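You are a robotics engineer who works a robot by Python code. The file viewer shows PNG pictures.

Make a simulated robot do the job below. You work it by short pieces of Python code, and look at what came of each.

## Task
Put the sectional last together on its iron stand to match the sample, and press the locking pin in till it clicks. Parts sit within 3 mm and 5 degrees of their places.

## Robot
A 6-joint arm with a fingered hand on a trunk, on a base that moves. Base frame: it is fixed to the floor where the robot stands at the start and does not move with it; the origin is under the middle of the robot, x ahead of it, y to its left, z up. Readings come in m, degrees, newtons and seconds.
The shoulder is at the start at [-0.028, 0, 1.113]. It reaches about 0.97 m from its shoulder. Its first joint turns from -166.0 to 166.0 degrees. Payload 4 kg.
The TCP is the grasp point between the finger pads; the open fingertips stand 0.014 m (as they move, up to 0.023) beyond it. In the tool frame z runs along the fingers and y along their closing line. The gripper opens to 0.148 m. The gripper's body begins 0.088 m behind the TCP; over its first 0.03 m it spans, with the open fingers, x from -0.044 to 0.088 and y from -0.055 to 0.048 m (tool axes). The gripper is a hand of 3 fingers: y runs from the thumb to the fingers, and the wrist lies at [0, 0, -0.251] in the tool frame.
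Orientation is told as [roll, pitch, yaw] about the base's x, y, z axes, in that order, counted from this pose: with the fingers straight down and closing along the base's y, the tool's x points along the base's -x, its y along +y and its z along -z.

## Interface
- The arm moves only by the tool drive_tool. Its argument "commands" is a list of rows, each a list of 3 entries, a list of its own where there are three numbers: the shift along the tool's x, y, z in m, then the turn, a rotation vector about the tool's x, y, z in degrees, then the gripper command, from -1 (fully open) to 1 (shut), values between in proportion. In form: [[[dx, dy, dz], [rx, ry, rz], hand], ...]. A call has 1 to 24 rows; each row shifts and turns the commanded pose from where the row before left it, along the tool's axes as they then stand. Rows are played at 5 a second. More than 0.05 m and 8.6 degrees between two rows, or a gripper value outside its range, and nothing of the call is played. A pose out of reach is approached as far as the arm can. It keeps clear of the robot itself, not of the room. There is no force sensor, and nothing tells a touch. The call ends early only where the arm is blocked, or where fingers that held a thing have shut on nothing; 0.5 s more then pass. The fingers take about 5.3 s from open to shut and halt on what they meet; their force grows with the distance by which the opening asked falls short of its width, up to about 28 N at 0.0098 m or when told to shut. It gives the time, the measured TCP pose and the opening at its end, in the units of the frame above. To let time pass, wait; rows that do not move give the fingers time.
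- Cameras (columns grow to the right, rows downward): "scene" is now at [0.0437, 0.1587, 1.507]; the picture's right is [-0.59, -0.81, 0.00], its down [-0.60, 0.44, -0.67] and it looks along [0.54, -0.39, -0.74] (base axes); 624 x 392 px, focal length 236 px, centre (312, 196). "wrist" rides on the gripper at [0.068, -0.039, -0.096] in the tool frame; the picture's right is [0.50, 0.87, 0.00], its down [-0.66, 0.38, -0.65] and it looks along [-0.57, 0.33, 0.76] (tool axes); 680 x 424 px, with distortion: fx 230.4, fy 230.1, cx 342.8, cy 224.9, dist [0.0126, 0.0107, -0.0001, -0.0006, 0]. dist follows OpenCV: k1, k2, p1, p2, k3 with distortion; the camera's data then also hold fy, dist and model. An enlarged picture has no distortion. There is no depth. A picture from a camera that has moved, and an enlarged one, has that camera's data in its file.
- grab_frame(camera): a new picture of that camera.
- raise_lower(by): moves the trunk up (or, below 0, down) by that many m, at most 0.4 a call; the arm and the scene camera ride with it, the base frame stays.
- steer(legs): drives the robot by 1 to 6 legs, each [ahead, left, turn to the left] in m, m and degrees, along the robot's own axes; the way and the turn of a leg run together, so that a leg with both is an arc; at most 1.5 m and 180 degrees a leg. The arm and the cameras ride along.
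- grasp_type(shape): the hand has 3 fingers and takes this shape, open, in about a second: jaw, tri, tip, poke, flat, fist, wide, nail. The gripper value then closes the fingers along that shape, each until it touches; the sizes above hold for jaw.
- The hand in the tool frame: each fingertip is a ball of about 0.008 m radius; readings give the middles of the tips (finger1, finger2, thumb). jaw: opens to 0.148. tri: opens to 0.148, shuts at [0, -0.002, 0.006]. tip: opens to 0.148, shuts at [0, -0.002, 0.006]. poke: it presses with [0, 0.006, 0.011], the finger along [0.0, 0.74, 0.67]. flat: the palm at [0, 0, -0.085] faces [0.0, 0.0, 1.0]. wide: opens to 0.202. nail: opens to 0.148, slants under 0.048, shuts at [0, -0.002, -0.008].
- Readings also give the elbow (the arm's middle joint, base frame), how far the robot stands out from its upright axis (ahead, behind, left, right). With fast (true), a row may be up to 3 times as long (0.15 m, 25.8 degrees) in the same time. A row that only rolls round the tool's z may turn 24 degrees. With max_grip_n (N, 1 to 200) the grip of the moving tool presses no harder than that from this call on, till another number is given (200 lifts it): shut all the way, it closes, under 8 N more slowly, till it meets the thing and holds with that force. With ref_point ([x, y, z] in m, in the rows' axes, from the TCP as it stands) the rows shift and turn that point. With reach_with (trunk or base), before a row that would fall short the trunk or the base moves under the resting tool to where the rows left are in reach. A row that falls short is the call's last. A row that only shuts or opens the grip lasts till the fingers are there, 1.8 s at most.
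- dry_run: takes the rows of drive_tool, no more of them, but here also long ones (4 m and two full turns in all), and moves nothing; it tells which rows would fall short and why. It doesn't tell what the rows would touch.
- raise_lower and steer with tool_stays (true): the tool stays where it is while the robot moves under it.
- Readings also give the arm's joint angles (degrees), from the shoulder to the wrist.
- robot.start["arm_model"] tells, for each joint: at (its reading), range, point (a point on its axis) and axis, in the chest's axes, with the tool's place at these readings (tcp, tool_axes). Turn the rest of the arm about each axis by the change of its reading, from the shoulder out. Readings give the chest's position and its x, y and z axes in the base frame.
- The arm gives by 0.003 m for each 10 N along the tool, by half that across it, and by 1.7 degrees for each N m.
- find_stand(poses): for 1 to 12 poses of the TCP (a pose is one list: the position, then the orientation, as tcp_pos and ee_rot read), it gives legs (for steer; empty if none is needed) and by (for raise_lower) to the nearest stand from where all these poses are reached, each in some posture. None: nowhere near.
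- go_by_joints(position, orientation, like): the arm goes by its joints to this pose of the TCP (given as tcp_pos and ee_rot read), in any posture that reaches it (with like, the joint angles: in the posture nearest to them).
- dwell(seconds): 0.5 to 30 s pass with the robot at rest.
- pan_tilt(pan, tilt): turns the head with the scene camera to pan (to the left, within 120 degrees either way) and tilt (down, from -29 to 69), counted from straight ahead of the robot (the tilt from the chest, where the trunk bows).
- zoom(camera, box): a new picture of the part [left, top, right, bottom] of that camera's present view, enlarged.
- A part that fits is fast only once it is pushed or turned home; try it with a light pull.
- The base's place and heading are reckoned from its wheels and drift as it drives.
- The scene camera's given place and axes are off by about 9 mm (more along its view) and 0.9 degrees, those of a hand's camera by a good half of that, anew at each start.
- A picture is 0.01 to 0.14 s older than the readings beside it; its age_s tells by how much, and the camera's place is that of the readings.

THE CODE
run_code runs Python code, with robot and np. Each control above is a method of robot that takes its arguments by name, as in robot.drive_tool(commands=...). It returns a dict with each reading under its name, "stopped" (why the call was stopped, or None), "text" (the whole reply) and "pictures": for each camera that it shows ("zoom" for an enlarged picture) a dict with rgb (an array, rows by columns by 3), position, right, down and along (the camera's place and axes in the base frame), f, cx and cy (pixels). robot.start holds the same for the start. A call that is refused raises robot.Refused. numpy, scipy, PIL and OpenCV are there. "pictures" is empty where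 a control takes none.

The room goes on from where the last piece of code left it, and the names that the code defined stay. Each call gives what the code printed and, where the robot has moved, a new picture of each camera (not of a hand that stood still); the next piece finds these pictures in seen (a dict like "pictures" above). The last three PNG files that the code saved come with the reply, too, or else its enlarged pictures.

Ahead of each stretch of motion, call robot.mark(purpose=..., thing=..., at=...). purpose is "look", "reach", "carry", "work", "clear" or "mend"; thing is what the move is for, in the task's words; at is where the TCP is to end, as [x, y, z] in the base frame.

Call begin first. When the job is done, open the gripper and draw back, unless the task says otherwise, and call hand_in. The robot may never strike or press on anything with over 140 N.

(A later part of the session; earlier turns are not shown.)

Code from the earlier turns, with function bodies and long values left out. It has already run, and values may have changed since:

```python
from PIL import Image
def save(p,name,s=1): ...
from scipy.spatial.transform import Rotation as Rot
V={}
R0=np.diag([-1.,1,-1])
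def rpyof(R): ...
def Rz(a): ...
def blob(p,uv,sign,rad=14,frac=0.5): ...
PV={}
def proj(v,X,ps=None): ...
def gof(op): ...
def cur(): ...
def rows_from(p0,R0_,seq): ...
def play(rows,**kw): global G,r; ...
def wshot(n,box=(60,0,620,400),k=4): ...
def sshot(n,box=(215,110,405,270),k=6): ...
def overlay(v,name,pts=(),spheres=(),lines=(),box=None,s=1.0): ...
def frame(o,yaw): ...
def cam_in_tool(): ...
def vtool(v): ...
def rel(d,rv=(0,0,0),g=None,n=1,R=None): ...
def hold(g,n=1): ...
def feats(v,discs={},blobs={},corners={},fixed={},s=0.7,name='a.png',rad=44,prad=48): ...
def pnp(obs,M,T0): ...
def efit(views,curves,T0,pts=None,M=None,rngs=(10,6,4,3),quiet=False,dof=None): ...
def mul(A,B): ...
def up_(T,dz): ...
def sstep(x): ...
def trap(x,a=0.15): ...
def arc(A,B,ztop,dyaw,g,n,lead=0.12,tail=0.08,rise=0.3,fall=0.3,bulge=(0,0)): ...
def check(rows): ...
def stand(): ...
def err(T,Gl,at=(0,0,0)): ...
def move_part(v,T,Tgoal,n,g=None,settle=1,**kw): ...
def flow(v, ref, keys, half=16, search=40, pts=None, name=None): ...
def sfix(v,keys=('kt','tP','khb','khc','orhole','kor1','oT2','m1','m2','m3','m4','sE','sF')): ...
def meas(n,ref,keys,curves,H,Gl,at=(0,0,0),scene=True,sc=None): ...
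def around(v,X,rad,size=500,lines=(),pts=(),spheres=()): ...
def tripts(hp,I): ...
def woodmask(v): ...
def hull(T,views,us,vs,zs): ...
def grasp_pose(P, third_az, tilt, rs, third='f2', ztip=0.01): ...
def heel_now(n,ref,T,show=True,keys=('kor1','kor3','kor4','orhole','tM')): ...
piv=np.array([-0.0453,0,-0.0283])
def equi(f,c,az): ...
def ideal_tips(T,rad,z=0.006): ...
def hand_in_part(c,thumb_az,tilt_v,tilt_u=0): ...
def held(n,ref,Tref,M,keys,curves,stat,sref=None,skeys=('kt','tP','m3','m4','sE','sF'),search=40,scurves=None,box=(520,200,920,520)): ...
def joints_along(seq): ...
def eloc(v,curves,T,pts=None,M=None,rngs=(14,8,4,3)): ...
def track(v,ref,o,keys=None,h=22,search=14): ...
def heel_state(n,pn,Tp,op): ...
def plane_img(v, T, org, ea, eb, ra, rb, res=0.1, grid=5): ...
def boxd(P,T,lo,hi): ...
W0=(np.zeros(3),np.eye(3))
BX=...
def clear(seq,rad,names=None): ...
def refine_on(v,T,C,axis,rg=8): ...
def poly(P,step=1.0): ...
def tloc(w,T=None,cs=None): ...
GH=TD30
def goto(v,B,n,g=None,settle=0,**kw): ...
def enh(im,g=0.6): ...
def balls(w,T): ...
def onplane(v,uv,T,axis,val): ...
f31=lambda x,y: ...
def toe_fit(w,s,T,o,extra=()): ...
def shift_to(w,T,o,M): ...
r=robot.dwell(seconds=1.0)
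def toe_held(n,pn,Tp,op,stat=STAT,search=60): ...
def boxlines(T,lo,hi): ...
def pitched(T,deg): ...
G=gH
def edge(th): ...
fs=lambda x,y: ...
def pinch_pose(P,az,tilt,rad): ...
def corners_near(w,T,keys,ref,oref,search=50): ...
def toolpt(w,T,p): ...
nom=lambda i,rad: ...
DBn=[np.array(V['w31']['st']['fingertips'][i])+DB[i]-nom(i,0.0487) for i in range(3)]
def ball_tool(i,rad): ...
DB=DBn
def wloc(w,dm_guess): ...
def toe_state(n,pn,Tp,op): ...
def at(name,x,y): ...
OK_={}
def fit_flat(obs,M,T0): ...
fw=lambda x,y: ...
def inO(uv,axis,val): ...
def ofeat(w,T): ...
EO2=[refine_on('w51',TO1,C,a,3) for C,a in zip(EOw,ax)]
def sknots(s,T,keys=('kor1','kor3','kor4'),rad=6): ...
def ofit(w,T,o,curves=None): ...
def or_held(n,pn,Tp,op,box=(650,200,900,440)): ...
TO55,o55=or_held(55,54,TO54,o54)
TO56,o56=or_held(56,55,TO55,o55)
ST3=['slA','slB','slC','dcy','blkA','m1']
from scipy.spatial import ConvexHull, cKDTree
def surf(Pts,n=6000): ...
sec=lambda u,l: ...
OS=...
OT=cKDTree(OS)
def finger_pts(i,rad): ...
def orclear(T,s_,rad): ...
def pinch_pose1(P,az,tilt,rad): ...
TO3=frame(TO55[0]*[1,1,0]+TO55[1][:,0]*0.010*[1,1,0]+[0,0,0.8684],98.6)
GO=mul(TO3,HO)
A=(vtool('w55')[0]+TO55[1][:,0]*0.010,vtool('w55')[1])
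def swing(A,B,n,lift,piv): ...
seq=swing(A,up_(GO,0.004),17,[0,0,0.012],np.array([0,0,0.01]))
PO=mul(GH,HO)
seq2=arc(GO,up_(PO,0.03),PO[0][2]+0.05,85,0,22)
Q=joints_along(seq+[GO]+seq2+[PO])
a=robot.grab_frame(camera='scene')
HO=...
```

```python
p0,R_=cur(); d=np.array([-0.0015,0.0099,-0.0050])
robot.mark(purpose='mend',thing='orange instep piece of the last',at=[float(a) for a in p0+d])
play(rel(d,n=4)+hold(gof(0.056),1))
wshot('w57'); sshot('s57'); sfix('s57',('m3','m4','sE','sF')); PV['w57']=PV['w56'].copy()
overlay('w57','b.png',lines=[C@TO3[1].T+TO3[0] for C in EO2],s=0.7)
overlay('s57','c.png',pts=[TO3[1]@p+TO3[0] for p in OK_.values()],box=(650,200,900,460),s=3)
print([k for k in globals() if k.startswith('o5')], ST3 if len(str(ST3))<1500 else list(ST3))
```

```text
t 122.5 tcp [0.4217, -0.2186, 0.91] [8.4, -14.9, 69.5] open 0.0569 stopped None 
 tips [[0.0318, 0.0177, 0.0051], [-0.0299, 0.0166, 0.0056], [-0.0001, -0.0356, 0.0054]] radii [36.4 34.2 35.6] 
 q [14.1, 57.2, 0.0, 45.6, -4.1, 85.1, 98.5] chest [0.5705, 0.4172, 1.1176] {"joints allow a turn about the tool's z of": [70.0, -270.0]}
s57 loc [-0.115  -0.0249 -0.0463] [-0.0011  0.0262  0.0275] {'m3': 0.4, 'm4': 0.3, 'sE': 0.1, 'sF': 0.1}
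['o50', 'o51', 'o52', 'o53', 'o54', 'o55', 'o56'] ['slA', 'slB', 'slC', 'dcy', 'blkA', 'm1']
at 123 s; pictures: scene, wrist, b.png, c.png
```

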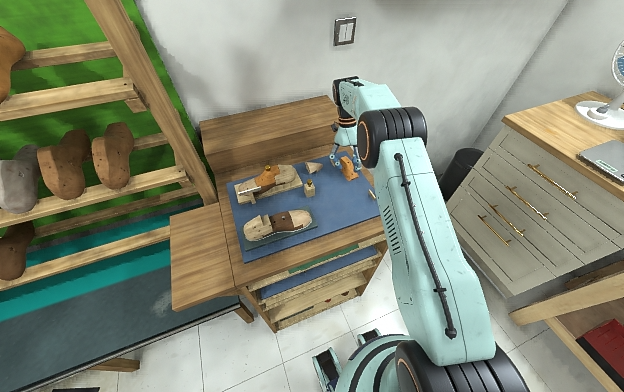

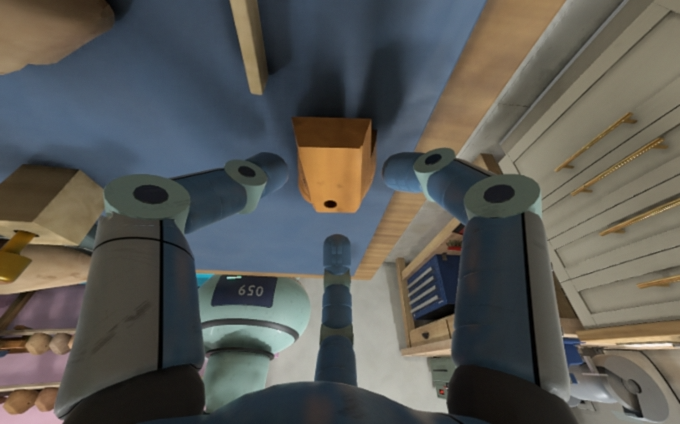

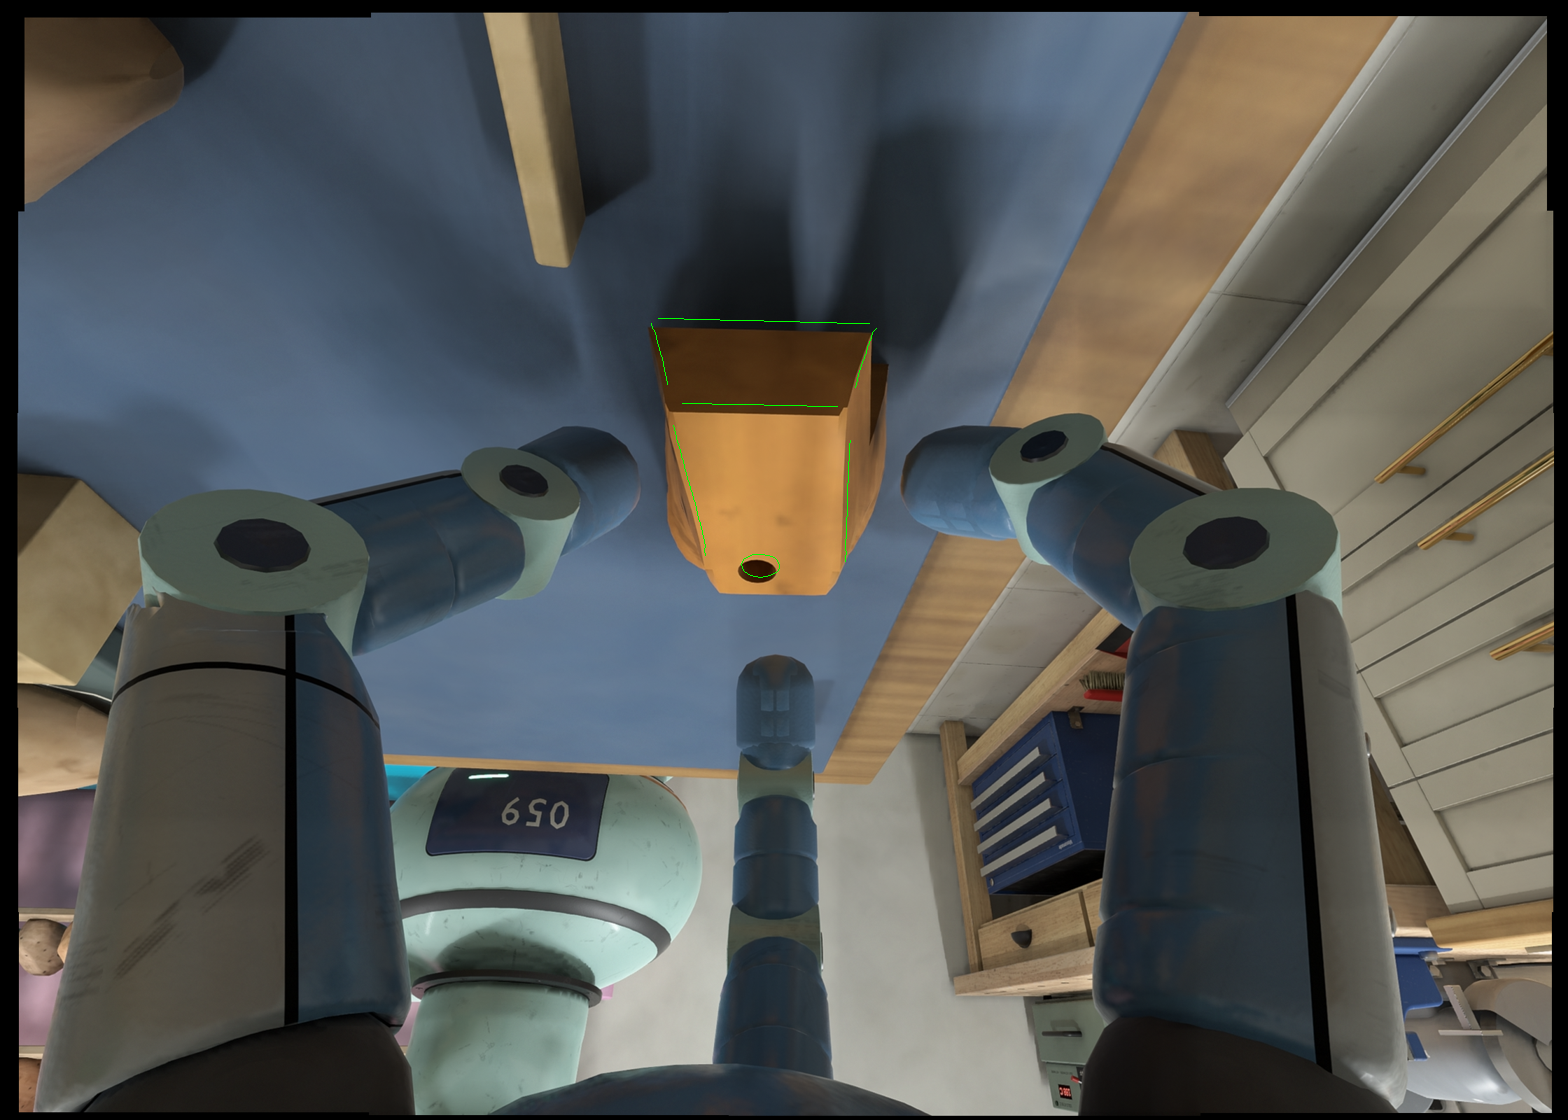

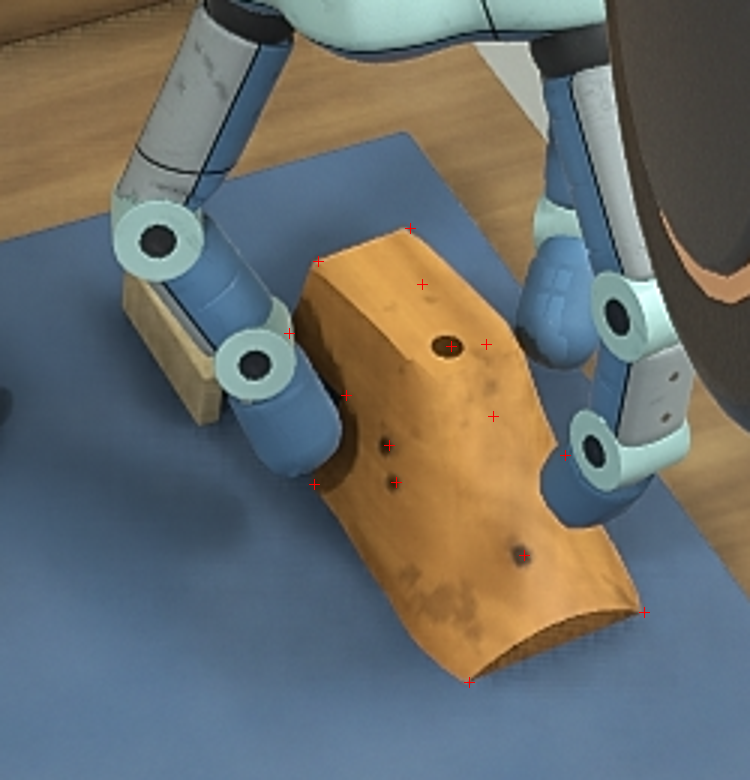

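```python
print(o56)
o57=ofeat('w57',TO3); Tw=ofit('w57',TO3,o57)
os57=sknots('s57',TO3); os57['orhole']=blob(V['s57'],proj('s57',TO3[1]@OK_['orhole']+TO3[0]),-1,rad=9)
TO57=fit_flat({'s57':os57},OK_,TO3); print(TO57[0],rpyof(TO57[1]@R0) if 0 else Rot.from_matrix(TO57[1]).as_euler('xyz',degrees=True))
yaw=Rot.from_matrix(Tw[1]).as_euler('xyz',degrees=True)[2]
TO57=(TO57[0],Rz((yaw+Rot.from_matrix(TO57[1]).as_euler('xyz',degrees=True)[2])/2))
PV['w57'][:3]+=TO57[0]-Tw[0]
A=vtool('w57'); print(A[0],cur()[0],np.round(balls('w57',TO57)-[0,0,28.3],1))
HO=pinch_pose1([-0.018,0.0017,0.0227],184,62,0.0265); GO=mul(TO57,HO)
def swing2(A,B,n,lift,side,piv,gf,pk=1.0,axis=None):
    rv=Rot.from_matrix(B[1]@A[1].T).as_rotvec(); a,b=A[0]+A[1]@piv,B[0]+B[1]@piv; out=[]
    for u in np.arange(1,n+1)/n:
        s_=float(trap(u)); Q_=Rot.from_rotvec(axis*np.radians(side)*np.sin(np.pi*s_**pk)).as_matrix()@Rot.from_rotvec(rv*s_).as_matrix()@A[1]
        out.append((a+(b-a)*s_+np.array(lift)*np.sin(np.pi*u)-Q_@piv,Q_,gf(u)))
    return out
opn=lambda u:0.056+0.012*np.sin(np.pi*u)
U,Vv=TO57[1][:,0],TO57[1][:,1]
for side in (0,-8,-14,8):
  for lf in (0.014,0.022):
    piv=np.array([0,0,0.01]); n=20
    seq=swing2(A,up_(GO,0.004),n,np.array([0,0,lf])+Vv*0.003,side,piv,lambda u:gof(opn(u)),1.5,U)
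    rads=[opn(u)/2+0.008 for u in np.arange(1,n+1)/n]
    C=np.array([orclear(TO57,s_,ra) for s_,ra in zip(seq,rads)]); Q=joints_along(seq)
    print(side,lf,'clear',C.min(0),C.argmin(0),'max dq',np.round(np.abs(np.diff(Q,axis=0)).max(0),1))
```

```text
{'orhole': (np.float64(1090.569634286369), np.float64(817.8714074225197)), 'oBM': (np.float64(925.4888965284384), np.float64(481.19284637496594))}
efit [ 0.4244 -0.2267  0.8688] [ 0.1162 -0.0976 98.5961] n 151 inl 143 med 0.08
in hand [ 16.86   -11.7909  36.1333] [-0.1891 16.9553 28.0923]
[ 0.7788 -0.228  -0.0867  0.      0.      0.    ] {'kor1s57': 0.1, 'kor3s57': 0.1, 'kor4s57': 0.1, 'orholes57': 0.0}
[ 0.4249 -0.2281  0.8684] [ 0.      0.     98.5133]
[ 0.4213 -0.2196  0.9089] [ 0.4217 -0.2186  0.91  ] [[ -8.2  34.5  25.2]
 [ 44.8   3.3  42.6]
 [ -5.6 -30.3  26.1]]
min [ 13.9  30.3   0.   46.5  -5.3   9.4 -97.8   0. ] max [ 27.601  56.534   0.    111.946 130.48   84.141  98.119   0.   ] end [ 27.6  40.4   0.  111.1 129.6  49.4 -97.8   0. ]
0 0.014 clear [8.  6.9 6.4] [ 0 19 19] max dq [ 1.5  4.   0.   7.3 39.7  8.1 43.5  0. ]
min [ 13.9  29.5   0.   46.4  -5.3   9.9 -97.8   0. ] max [ 27.601  56.449   0.    112.03  130.072  84.264  98.106   0.   ] end [ 27.6  40.4   0.  111.1 129.6  49.4 -97.8   0. ]
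0 0.022 clear [8.4 6.9 6.4] [ 0 19 19] max dq [ 1.5  4.1  0.   7.3 40.2  8.  44.   0. ]
min [ 14.1  31.6   0.   46.4  -4.4  18.9 -97.8   0. ] max [ 27.601  56.544   0.    111.303 129.61   84.158  98.101   0.   ] end [ 27.6  40.4   0.  111.1 129.6  49.4 -97.8   0. ]
-8 0.014 clear [8.  4.  6.4] [ 0 11 19] max dq [ 1.1  3.9  0.   7.  22.7  7.7 26.3  0. ]
min [ 14.1  30.8   0.   46.4  -4.4  19.4 -97.8   0. ] max [ 27.601  56.459   0.    111.378 129.61   84.281  98.088   0.   ] end [ 27.6  40.4   0.  111.1 129.6  49.4 -97.8   0. ]
-8 0.022 clear [8.3 6.6 6.4] [ 0 12 19] max dq [ 1.1  4.   0.   6.9 22.6  7.6 26.2  0. ]
min [ 14.1  33.1   0.   46.4  -4.2  25.9 -97.8   0. ] max [ 27.601  56.551   0.    111.144 129.61   84.171  98.088   0.   ] end [ 27.6  40.4   0.  111.1 129.6  49.4 -97.8   0. ]
-14 0.014 clear [8.  1.3 6.4] [ 0 11 19] max dq [ 1.3  3.7  0.   6.7 16.9  7.4 20.4  0. ]
min [ 14.1  32.3   0.   46.4  -4.2  26.1 -97.8   0. ] max [ 27.601  56.466   0.    111.188 129.61   84.293  98.075   0.   ] end [ 27.6  40.4   0.  111.1 129.6  49.4 -97.8   0. ]
-14 0.022 clear [8.3 3.8 6.4] [ 0 12 19] max dq [ 1.3  3.8  0.   6.6 16.8  7.3 20.3  0. ]
min [ 12.7  29.7   0.   46.5 -50.4 -49.4  58.5   0. ] max [ 27.597  56.525   0.    113.057   0.404  84.124  98.137   0.   ] end [ 27.6  40.4   0.  111.1 -50.4 -49.4  82.2   0. ]
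8 0.014 clear [8.  6.9 6.4] [ 0 19 19] max dq [ 2.1  4.2  0.   7.7 28.3  8.5 28.6  0. ]
min [ 12.7  28.9   0.   46.4 -50.4 -49.4  55.8   0. ] max [ 27.597  56.439   0.    113.131   3.148  84.247  98.125   0.   ] end [ 27.6  40.4   0.  111.1 -50.4 -49.4  82.2   0. ]
8 0.022 clear [8.4 6.9 6.4] [ 0 19 19] max dq [ 2.1  4.3  0.   7.7 34.3  8.4 30.2  0. ]
at 123 s; pictures: a.png
```

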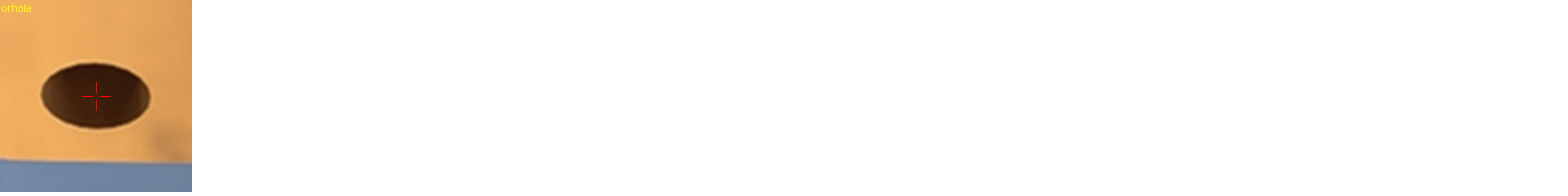

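```python
n=24; us=np.arange(1,n+1)/n
seq=swing2(A,up_(GO,0.005),n,np.array([0,0,0.026])+Vv*0.005,-11,piv,lambda u:gof(opn(u)),1.5,U)
rads=[opn(u)/2+0.008 for u in us]
C=np.array([orclear(TO57,s_,ra) for s_,ra in zip(seq,rads)]); Q=joints_along(seq); print(C.T); print(np.round(Q[:,:7]))
clear(seq,rads,['slat','decoy','pin','block','sample','riser'])
print('lowest',min((finger_pts(i,ra)@s_[1].T+s_[0])[:,2].min() for s_,ra in zip(seq,rads) for i in range(3))-0.8683)
rows=rows_from(*A,seq); check(rows); print(robot.dry_run(commands=rows)['text'])
```

```text
min [ 14.1  31.2   0.   45.9  -4.3  23.  -97.7   0. ] max [ 27.609  56.756   0.    111.259 129.535  84.774  98.201   0.   ] end [ 27.6  40.2   0.  111.2 129.5  49.4 -97.7   0. ]
[[ 8.4 10.5 12.3 13.9 15.3 16.6 18.4 20.5 22.8 25.2 27.6 30.  32.1 33.9 35.3 36.2 36.7 36.7 36.2 35.3 33.6 31.  27.7 23.8]
 [20.  22.3 23.8 24.3 24.2 23.8 23.1 22.  20.5 18.6 16.3 13.9 11.6  9.8  8.6  8.3  8.6  9.   9.3  9.6  9.7  9.2  8.3  6.9]
 [ 7.5  9.  10.8 12.8 14.9 17.  18.9 20.7 22.4 23.8 24.9 25.4 25.4 24.9 23.9 22.4 20.5 18.5 16.2 13.9 11.4  9.2  7.5  6.6]]
[[ 14.  57.   0.  46.  -4.  85.  98.]
 [ 14.  55.   0.  49.  -4.  82.  97.]
 [ 14.  52.   0.  54.  -4.  77.  95.]
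 [ 14.  49.   0.  60.  -4.  71.  93.]
 [ 15.  45.   0.  65.  -3.  65.  89.]
 [ 15.  43.   0.  70.  -1.  60.  85.]
 [ 16.  40.   0.  74.   1.  54.  81.]
 [ 17.  38.   0.  78.   4.  48.  76.]
 [ 18.  36.   0.  82.   7.  43.  70.]
 [ 19.  35.   0.  86.  12.  38.  63.]
 [ 20.  33.   0.  89.  19.  34.  54.]
 [ 21.  32.   0.  93.  27.  30.  43.]
 [ 22.  32.   0.  96.  38.  26.  29.]
 [ 23.  31.   0.  98.  52.  24.  13.]
 [ 24.  31.   0. 101.  68.  23.  -5.]
 [ 24.  31.   0. 104.  83.  24. -24.]
 [ 25.  32.   0. 106.  97.  26. -41.]
 [ 26.  33.   0. 108. 108.  29. -56.]
 [ 26.  34.   0. 109. 117.  34. -68.]
 [ 27.  35.   0. 110. 123.  38. -79.]
 [ 27.  37.   0. 111. 126.  43. -87.]
 [ 27.  38.   0. 111. 128.  46. -93.]
 [ 28.  40.   0. 111. 129.  49. -96.]
 [ 28.  40.   0. 111. 130.  49. -98.]]
{'slat': (14.2, 23), 'decoy': (23.1, 0), 'pin': (99.8, 17), 'block': (98.1, 19), 'sample': (115.1, 5), 'riser': (66.2, 0)}
lowest 0.02348313578802741
24 rows; max step 0.0037337419304148203 max turn 5.537746508530838
every row is in reach
fingertips at the last pose, as now bent (base frame): [[0.43, -0.265, 0.942], [0.396, -0.247, 0.894], [0.456, -0.233, 0.894]]
at 123 s; pictures: scene, wrist
```

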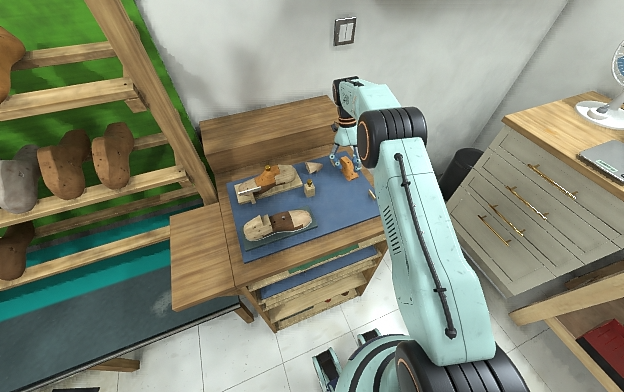

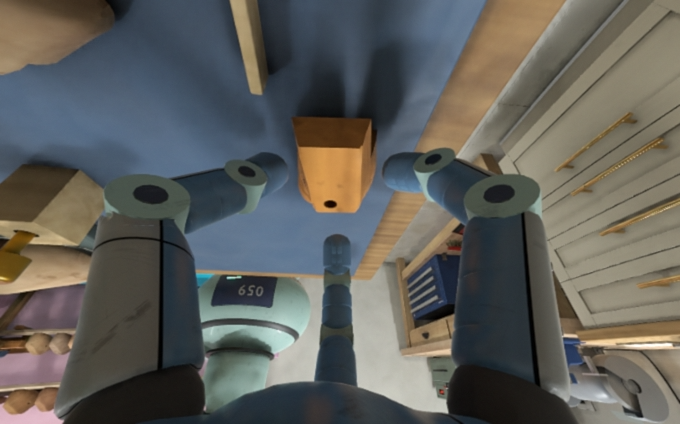

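```python
opn=lambda u:0.056+0.011*np.sin(np.pi*u)+0.005*u
seq=swing2(A,up_(GO,0.005),n,np.array([0,0,0.026])+Vv*0.005,-11,piv,lambda u:gof(opn(u)),1.5,U)
robot.mark(purpose='mend',thing='orange instep piece of the last',at=[float(a) for a in GO[0]])
play(rows_from(*A,seq))
wshot('w58'); sshot('s58'); sfix('s58',('m3','m4','sE','sF')); PV['w58']=PV['w57'].copy()
overlay('w58','b.png',pts=[TO57[1]@p+TO57[0] for p in OK_.values()],lines=[C@TO57[1].T+TO57[0] for C in EO2],s=0.7)
overlay('s58','c.png',pts=[TO57[1]@p+TO57[0] for p in OK_.values()],s=1)
```

```text
t 127.7 tcp [0.4257, -0.2441, 0.914] [42.3, 50.5, 154.0] open 0.0592 stopped None 
 tips [[0.0331, 0.0192, 0.0062], [-0.0334, 0.0186, 0.0068], [0.0006, -0.0373, 0.006]] radii [38.3 38.2 37.3] 
 q [27.7, 40.0, 0.0, 111.4, 129.0, 49.4, -97.5] chest [0.5704, 0.4172, 1.1176] {"joints allow a turn about the tool's z of": [270.0, -70.0]}
s58 loc [-0.101  -0.0563 -0.0663] [-0.0013  0.0236  0.0317] {'m3': 0.5, 'm4': 0.3, 'sE': 0.1, 'sF': 0.1}
at 128 s; pictures: scene, wrist, b.png, c.png
```

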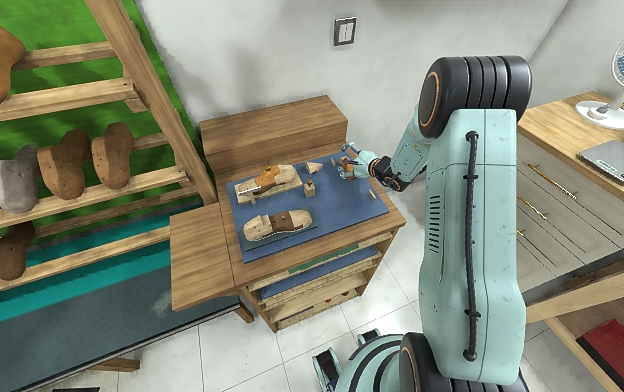

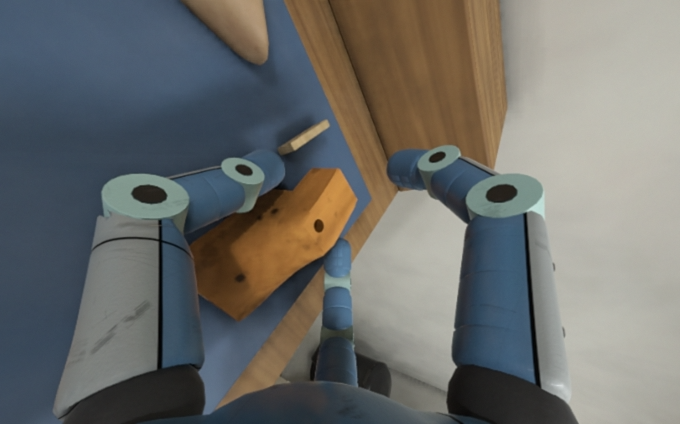

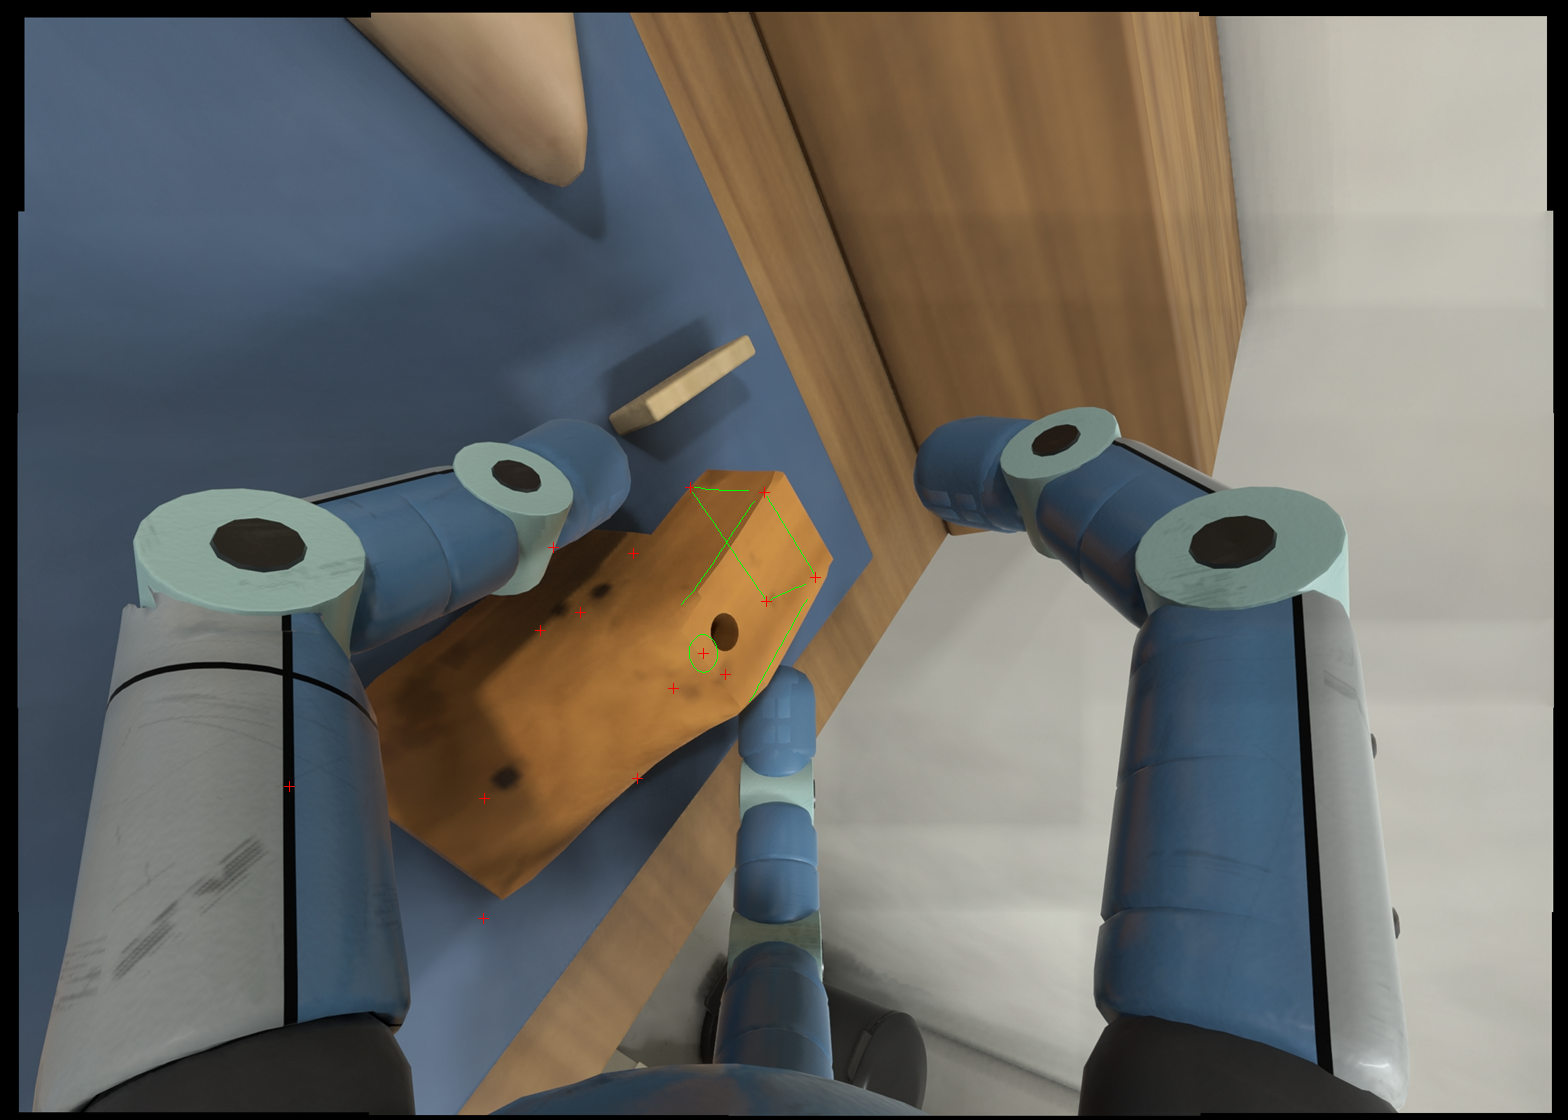

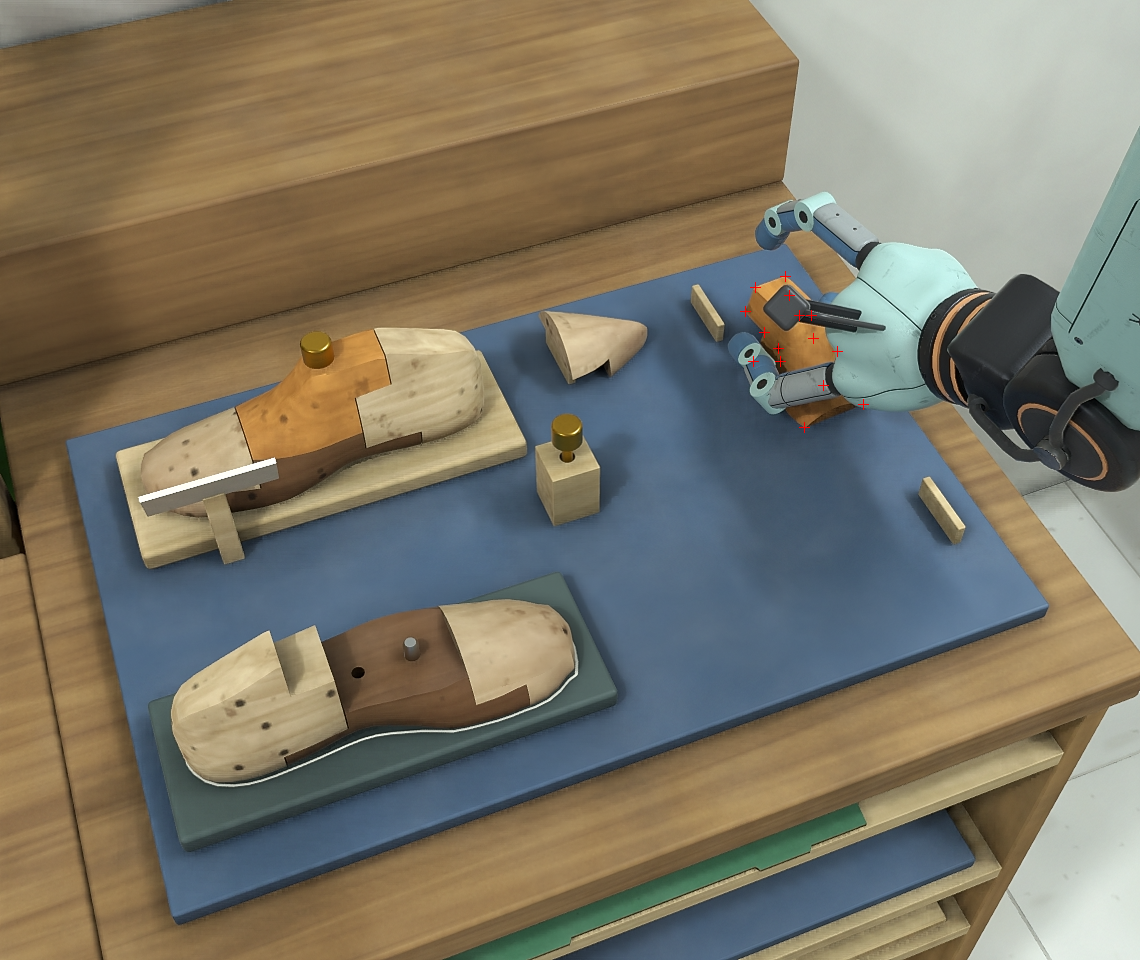

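```python
o58=feats('w58',blobs={'orhole':(724,632),'kor1':(506,777),'kor4':(600,591)},corners={'oBM':(706,471),'oRM':(783,472),'oRP':(833,558),'oNM':(655,533),'oT1':(503,899)})
Ts=shift_to('w58',TO57,o58,OK_); print((Ts[0]-TO57[0])*1e3)
print({k:np.round(proj('w58',Ts[1]@OK_[k]+Ts[0])-o58[k],1).tolist() for k in o58})
overlay('w58','b.png',pts=[Ts[1]@p+Ts[0] for p in OK_.values()],lines=[C@Ts[1].T+Ts[0] for C in EO2],box=(500,550,1400,1350),s=1.6)
```

```text
[ 1.7337 -3.6955  3.3368]
{'orhole': [-0.0, -0.3], 'kor1': [0.1, -1.1], 'kor4': [0.1, 0.4], 'oBM': [-0.1, -0.0], 'oRM': [-0.3, 0.8], 'oRP': [0.2, 1.1], 'oNM': [1.4, -0.9], 'oT1': [-1.4, 0.4]}
at 128 s; pictures: a.png, b.png
```

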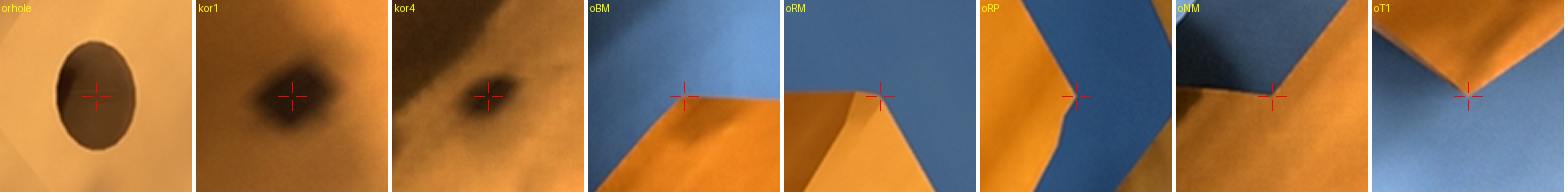

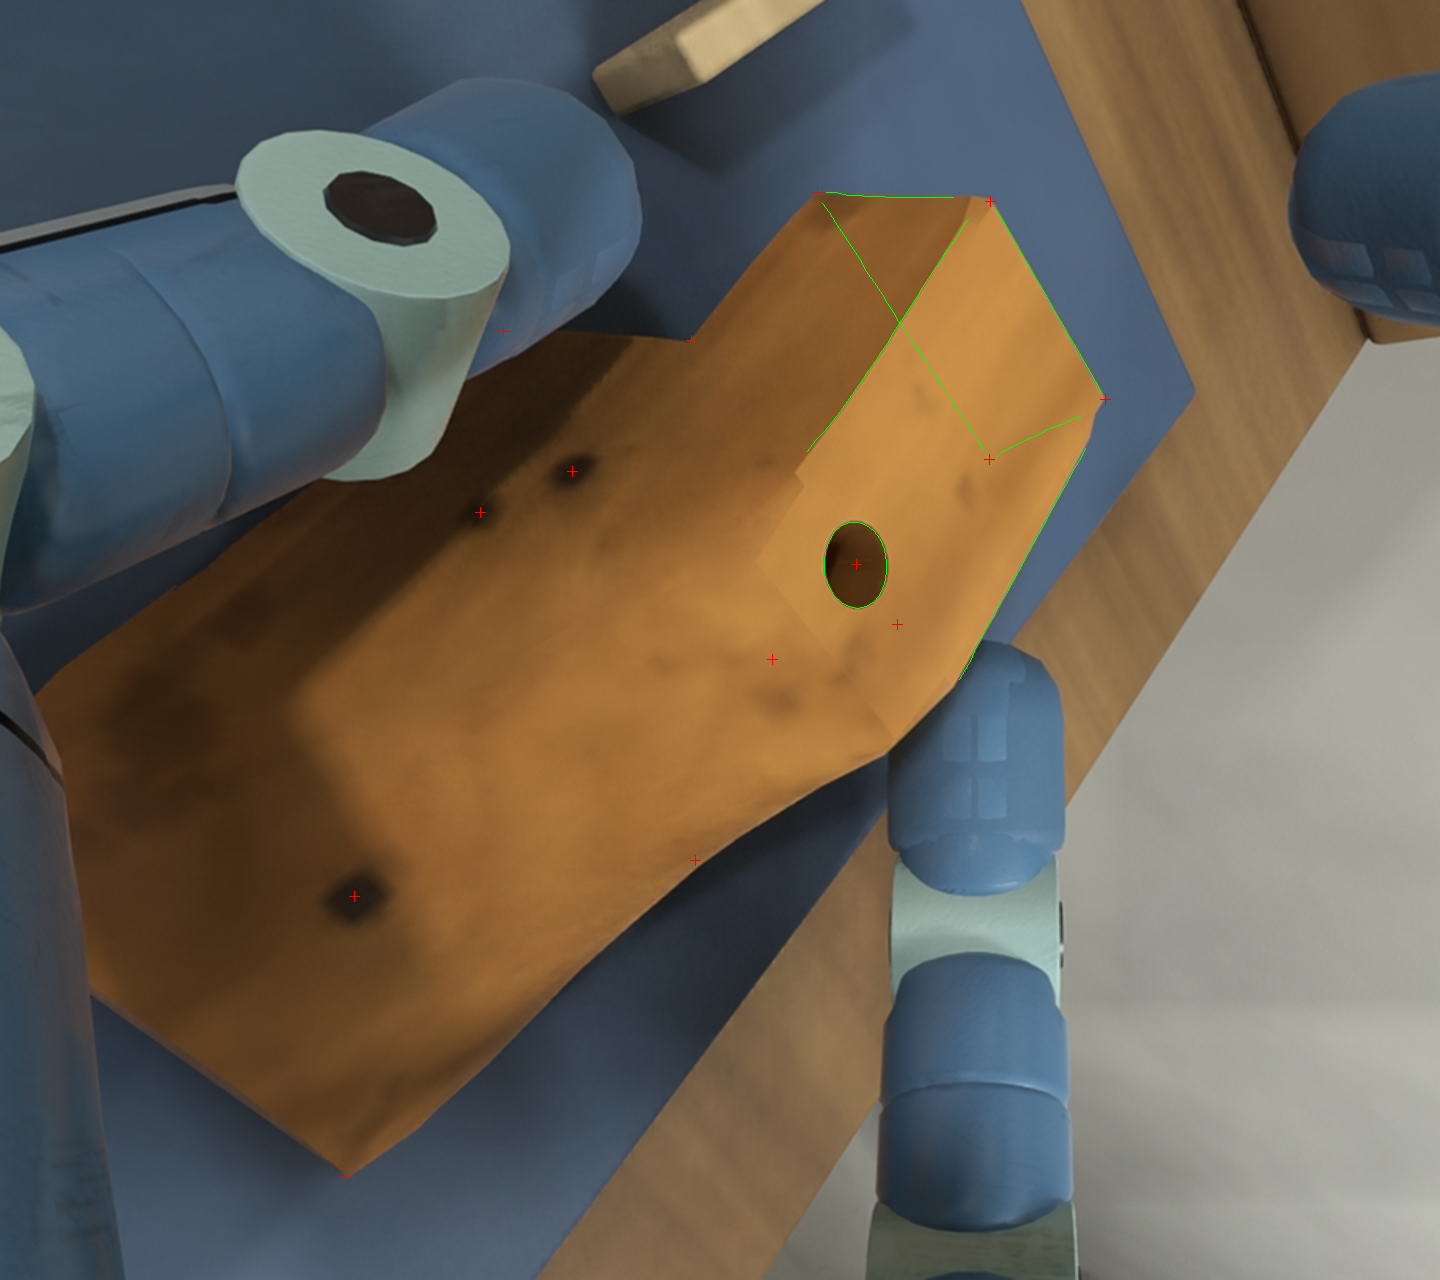

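```python
print([ (len(C),np.round(C[0]*1e3,1).tolist(),np.round(C[-1]*1e3,1).tolist()) for C in EO2])
Tp=pnp({'w58':o58},OK_,Ts)
PV['w58'][:3]+=TO57[0]-Ts[0]
print(np.round(balls('w58',TO57)-[0,0,28.3],1)); err(vtool('w58'),GO)
goto('w58',GO,3,g=gof(0.042),settle=1)
wshot('w59'); PV['w59']=PV['w58'].copy()
def o_front(w,T,cs=('oBM','oRM','oRP','oT1'),bs=('orhole','kor1','kor4')):
    g=lambda k:proj(w,T[1]@OK_[k]+T[0])*.7
    o=feats(w,blobs={k:g(k) for k in bs}); T=shift_to(w,T,o,OK_)
    return feats(w,blobs={k:g(k) for k in bs},corners={k:g(k) for k in cs})
o59=o_front('w59',TO57); Ts=shift_to('w59',TO57,o59,OK_); print((Ts[0]-TO57[0])*1e3,{k:np.round(proj('w59',Ts[1]@OK_[k]+Ts[0])-o59[k],1).tolist() for k in o59})
PV['w59'][:3]+=TO57[0]-Ts[0]; err(vtool('w59'),GO); print(np.round(balls('w59',TO57)-[0,0,28.3],1))
t_,R_=vtool('w59'); rad=np.hypot(*np.array(r['fingertips'])[:,:2].T).mean()
overlay('w59','b.png',pts=[TO57[1]@p+TO57[0] for p in OK_.values()],spheres=[(t_+R_@ball_tool(i,rad),0.0088) for i in range(3)],lines=[C@TO57[1].T+TO57[0] for C in EO2],box=(600,550,1500,1350),s=1.6)
sshot('s59'); sfix('s59',('m3','m4','sE','sF'))
overlay('s59','c.png',pts=[TO57[1]@p+TO57[0] for p in OK_.values()],spheres=[(t_+R_@ball_tool(i,rad),0.0088) for i in range(3)],box=(680,180,930,450),s=3.5)
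```

```text
[(30, [-33.6, -14.5, 23.1], [-33.6, 15.7, 23.2]), (19, [-33.6, -9.5, 41.2], [-33.6, 10.4, 41.2]), (24, [3.3, -0.0, 41.2], [3.3, 0.0, 41.2]), (12, [-33.6, 16.6, 24.3], [-33.6, 13.0, 37.3]), (12, [-33.6, -15.4, 24.2], [-33.6, -11.7, 37.6]), (26, [-30.0, -11.0, 41.1], [-2.6, -9.2, 41.1]), (26, [-28.0, 12.6, 41.1], [-1.5, 14.5, 41.1])]
pnp [ 0.4266 -0.2319  0.8718] [ 0.0747  0.1452 98.7394] {'orhole': 0.3, 'kor1': 0.6, 'kor4': 0.9, 'oBM': 0.7, 'oRM': 0.6, 'oRP': 0.6, 'oNM': 1.3, 'oT1': 0.4}
[[-40.7   0.9  72.4]
 [-14.7  36.5  19.8]
 [ -9.2 -31.4  21.7]]
offset mm [-1.1337  3.5857  3.1785] deg [0.1517 0.089  0.3612]
t 128.8 tcp [0.4268, -0.2458, 0.9093] [42.2, 50.4, 153.5] open 0.0411 stopped None 
 tips [[0.0244, 0.0136, 0.0056], [-0.0244, 0.0136, 0.0062], [-0.0003, -0.0291, 0.0059]] radii [27.9 27.9 29.1] 
 q [27.2, 40.4, 0.0, 111.0, 130.0, 49.0, -97.8] chest [0.5705, 0.4173, 1.1176] {"joints allow a turn about the tool's z of": [270.0, -70.0]}
[-1.0656 -0.5215 -1.1068] {'orhole': [0.2, -1.4], 'kor1': [-1.8, -2.7], 'kor4': [3.6, 2.0], 'oBM': [0.9, 0.1], 'oRM': [0.6, 0.9], 'oRP': [0.4, 1.8], 'oT1': [-3.9, -0.2]}
offset mm [-0.1716  0.9142  0.3878] deg [ 0.0593  0.0575 -0.0306]
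[[-38.1   0.4  60.8]
 [-18.5  27.   22. ]
 [-14.4 -24.5  21.8]]
s59 loc [-0.1118 -0.0355 -0.0492] [-0.0008  0.0251  0.0298] {'m3': 0.4, 'm4': 0.3, 'sE': 0.1, 'sF': 0.1}
at 129 s; pictures: scene, wrist, a.png, b.png, c.png
```

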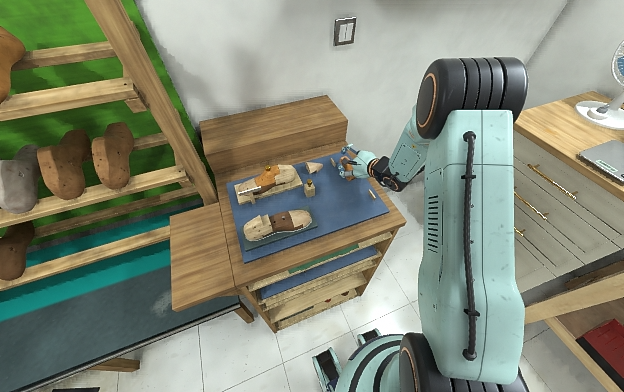

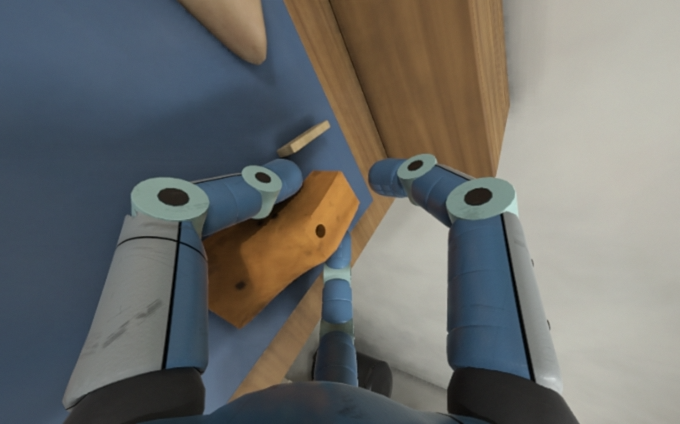

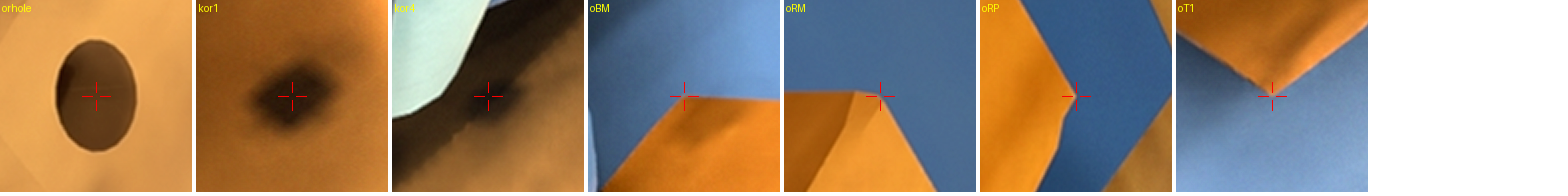

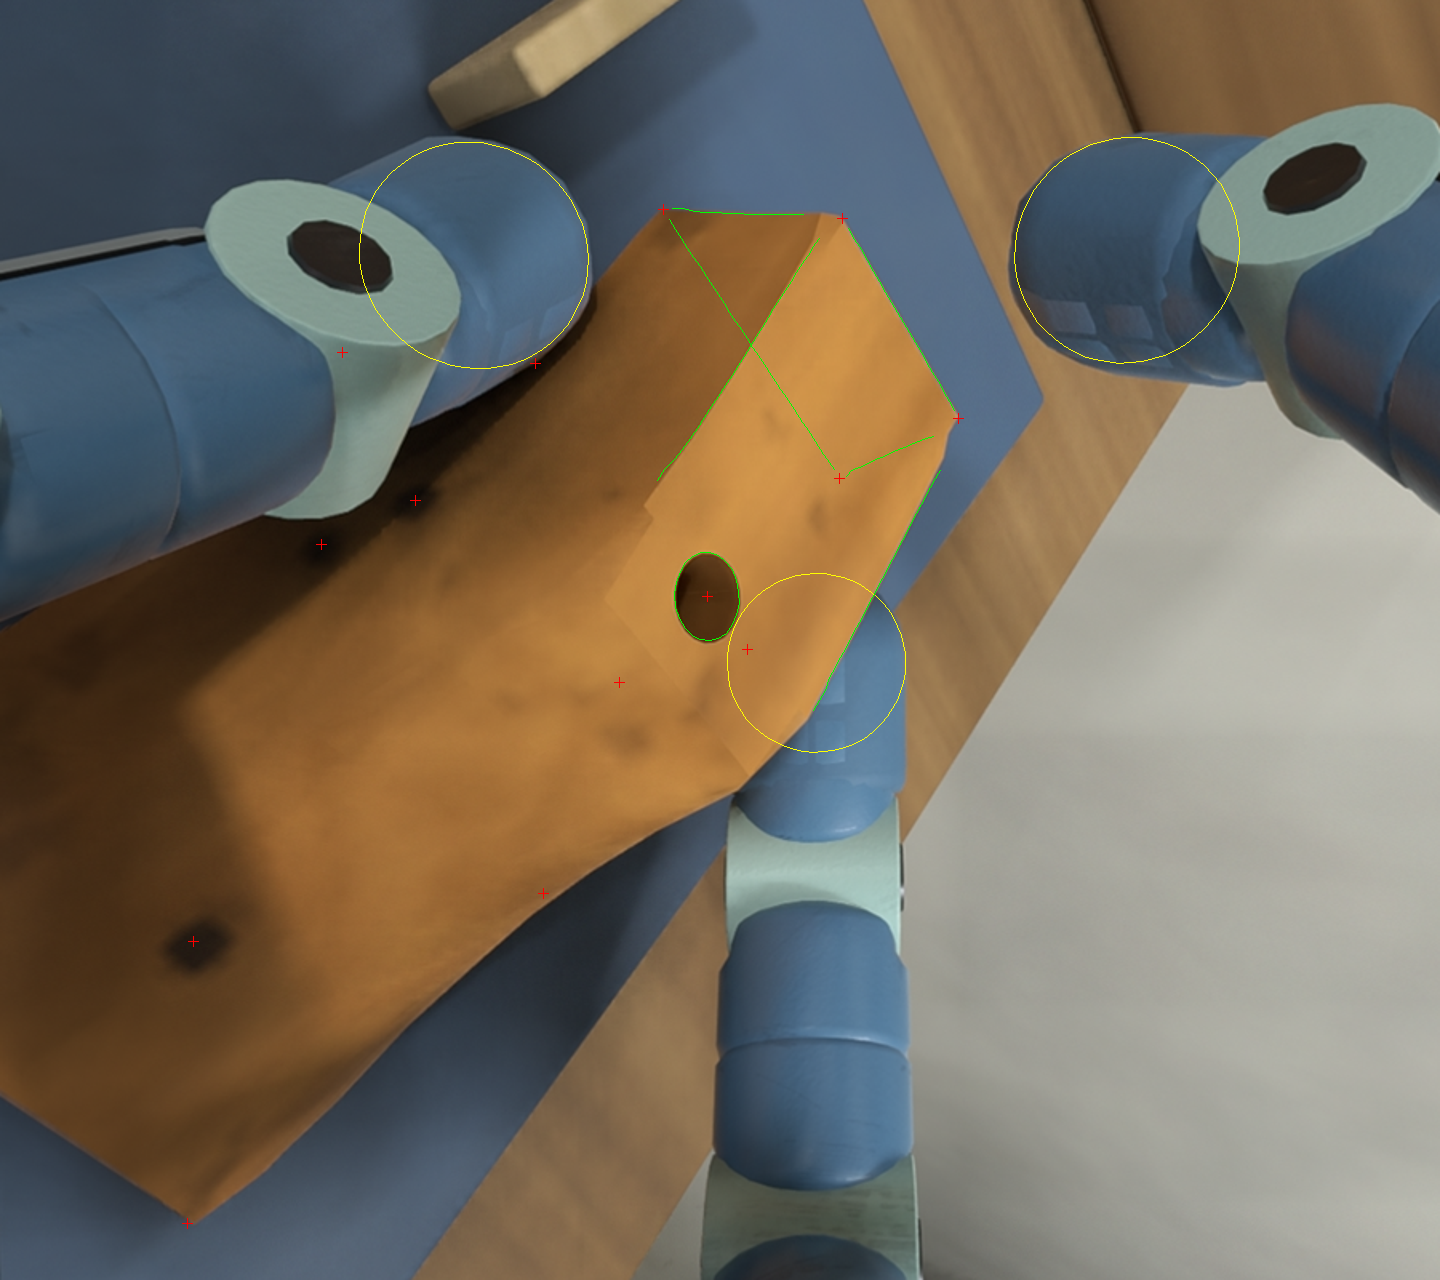

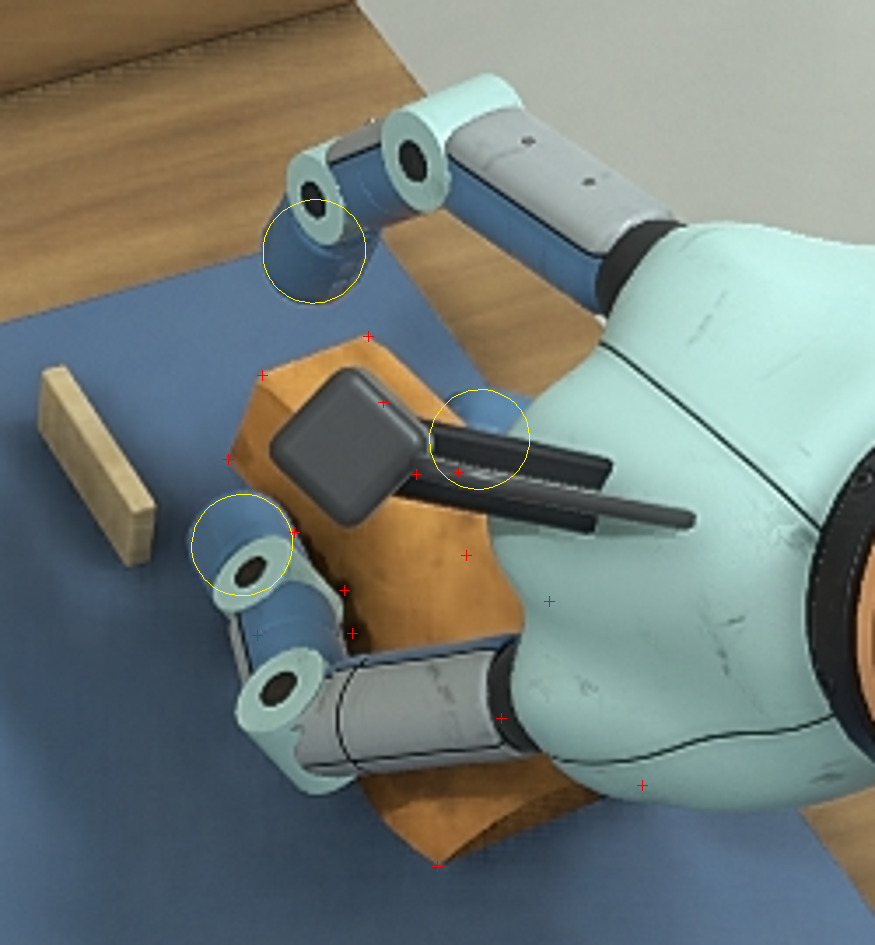

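```python
o59.pop('kor4')
Ts=shift_to('w59',TO57,o59,OK_); print((Ts[0]-TO57[0])*1e3,{k:np.round(proj('w59',Ts[1]@OK_[k]+Ts[0])-o59[k],1).tolist() for k in o59})
PV['w59'][:3]+=TO57[0]-Ts[0]; err(vtool('w59'),GO)
Tp=pnp({'w59':o59},OK_,TO57)
EO3=[EO2[1],EO2[2],EO2[4],EO2[6]]
Te=efit(['w59'],EO3,TO57,pts={'w59':o59},M=OK_,rngs=(5,3,3))
t_,R_=vtool('w59')
for T in (TO57,Tp,Te):
    for rad in (0.0285,0.0255,0.0245):
        print(rad,[np.round(T[1].T@(t_+R_@ball_tool(i,rad)-T[0])*1e3,1).tolist() for i in range(3)])
print([np.round(TO57[1].T@(t_+R_@(ball_tool(0,ra)-[0,0,dz])-TO57[0])*1e3,1).tolist() for ra,dz in ((0.02,0.002),(0.017,0.003),(0.014,0.0045))])
```

```text
[-0.1191 -0.0764 -0.037 ] {'orhole': [0.8, -1.0], 'kor1': [-0.8, -2.5], 'oBM': [1.4, 0.7], 'oRM': [1.1, 1.6], 'oRP': [0.8, 2.3], 'oT1': [-3.0, -0.2]}
offset mm [-0.0526  0.9906  0.4248] deg [ 0.0593  0.0575 -0.0306]
pnp [ 0.4249 -0.2281  0.8685] [ 0.0436  0.2244 99.1251] {'orhole': 0.1, 'kor1': 0.2, 'oBM': 0.6, 'oRM': 0.4, 'oRP': 0.7, 'oT1': 0.1}
efit [ 0.4249 -0.2281  0.8684] [-0.0279  0.1102 99.0843] n 93 inl 88 med 0.15
0.0285 [[-38.7, 0.7, 61.2], [-18.4, 27.6, 22.2], [-14.7, -24.3, 22.2]]
0.0255 [[-37.3, 0.8, 58.5], [-18.8, 25.0, 23.6], [-15.6, -21.8, 23.5]]
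0.0245 [[-36.8, 0.8, 57.6], [-19.0, 24.1, 24.0], [-15.9, -20.9, 24.0]]
0.0285 [[-38.9, 1.1, 61.0], [-18.2, 27.8, 22.1], [-15.1, -24.1, 22.1]]
0.0255 [[-37.5, 1.2, 58.3], [-18.7, 25.2, 23.4], [-16.0, -21.6, 23.4]]
0.0245 [[-37.0, 1.2, 57.4], [-18.9, 24.3, 23.9], [-16.3, -20.7, 23.9]]
0.0285 [[-38.8, 1.0, 61.1], [-18.2, 27.8, 22.2], [-15.0, -24.2, 22.2]]
0.0255 [[-37.4, 1.1, 58.4], [-18.7, 25.2, 23.5], [-15.9, -21.6, 23.5]]
0.0245 [[-36.9, 1.1, 57.6], [-18.9, 24.3, 24.0], [-16.2, -20.8, 23.9]]
[[-32.9, 1.1, 54.6], [-30.6, 1.2, 52.4], [-27.9, 1.4, 50.5]]
at 129 s; pictures: none, as the robot has not moved
```

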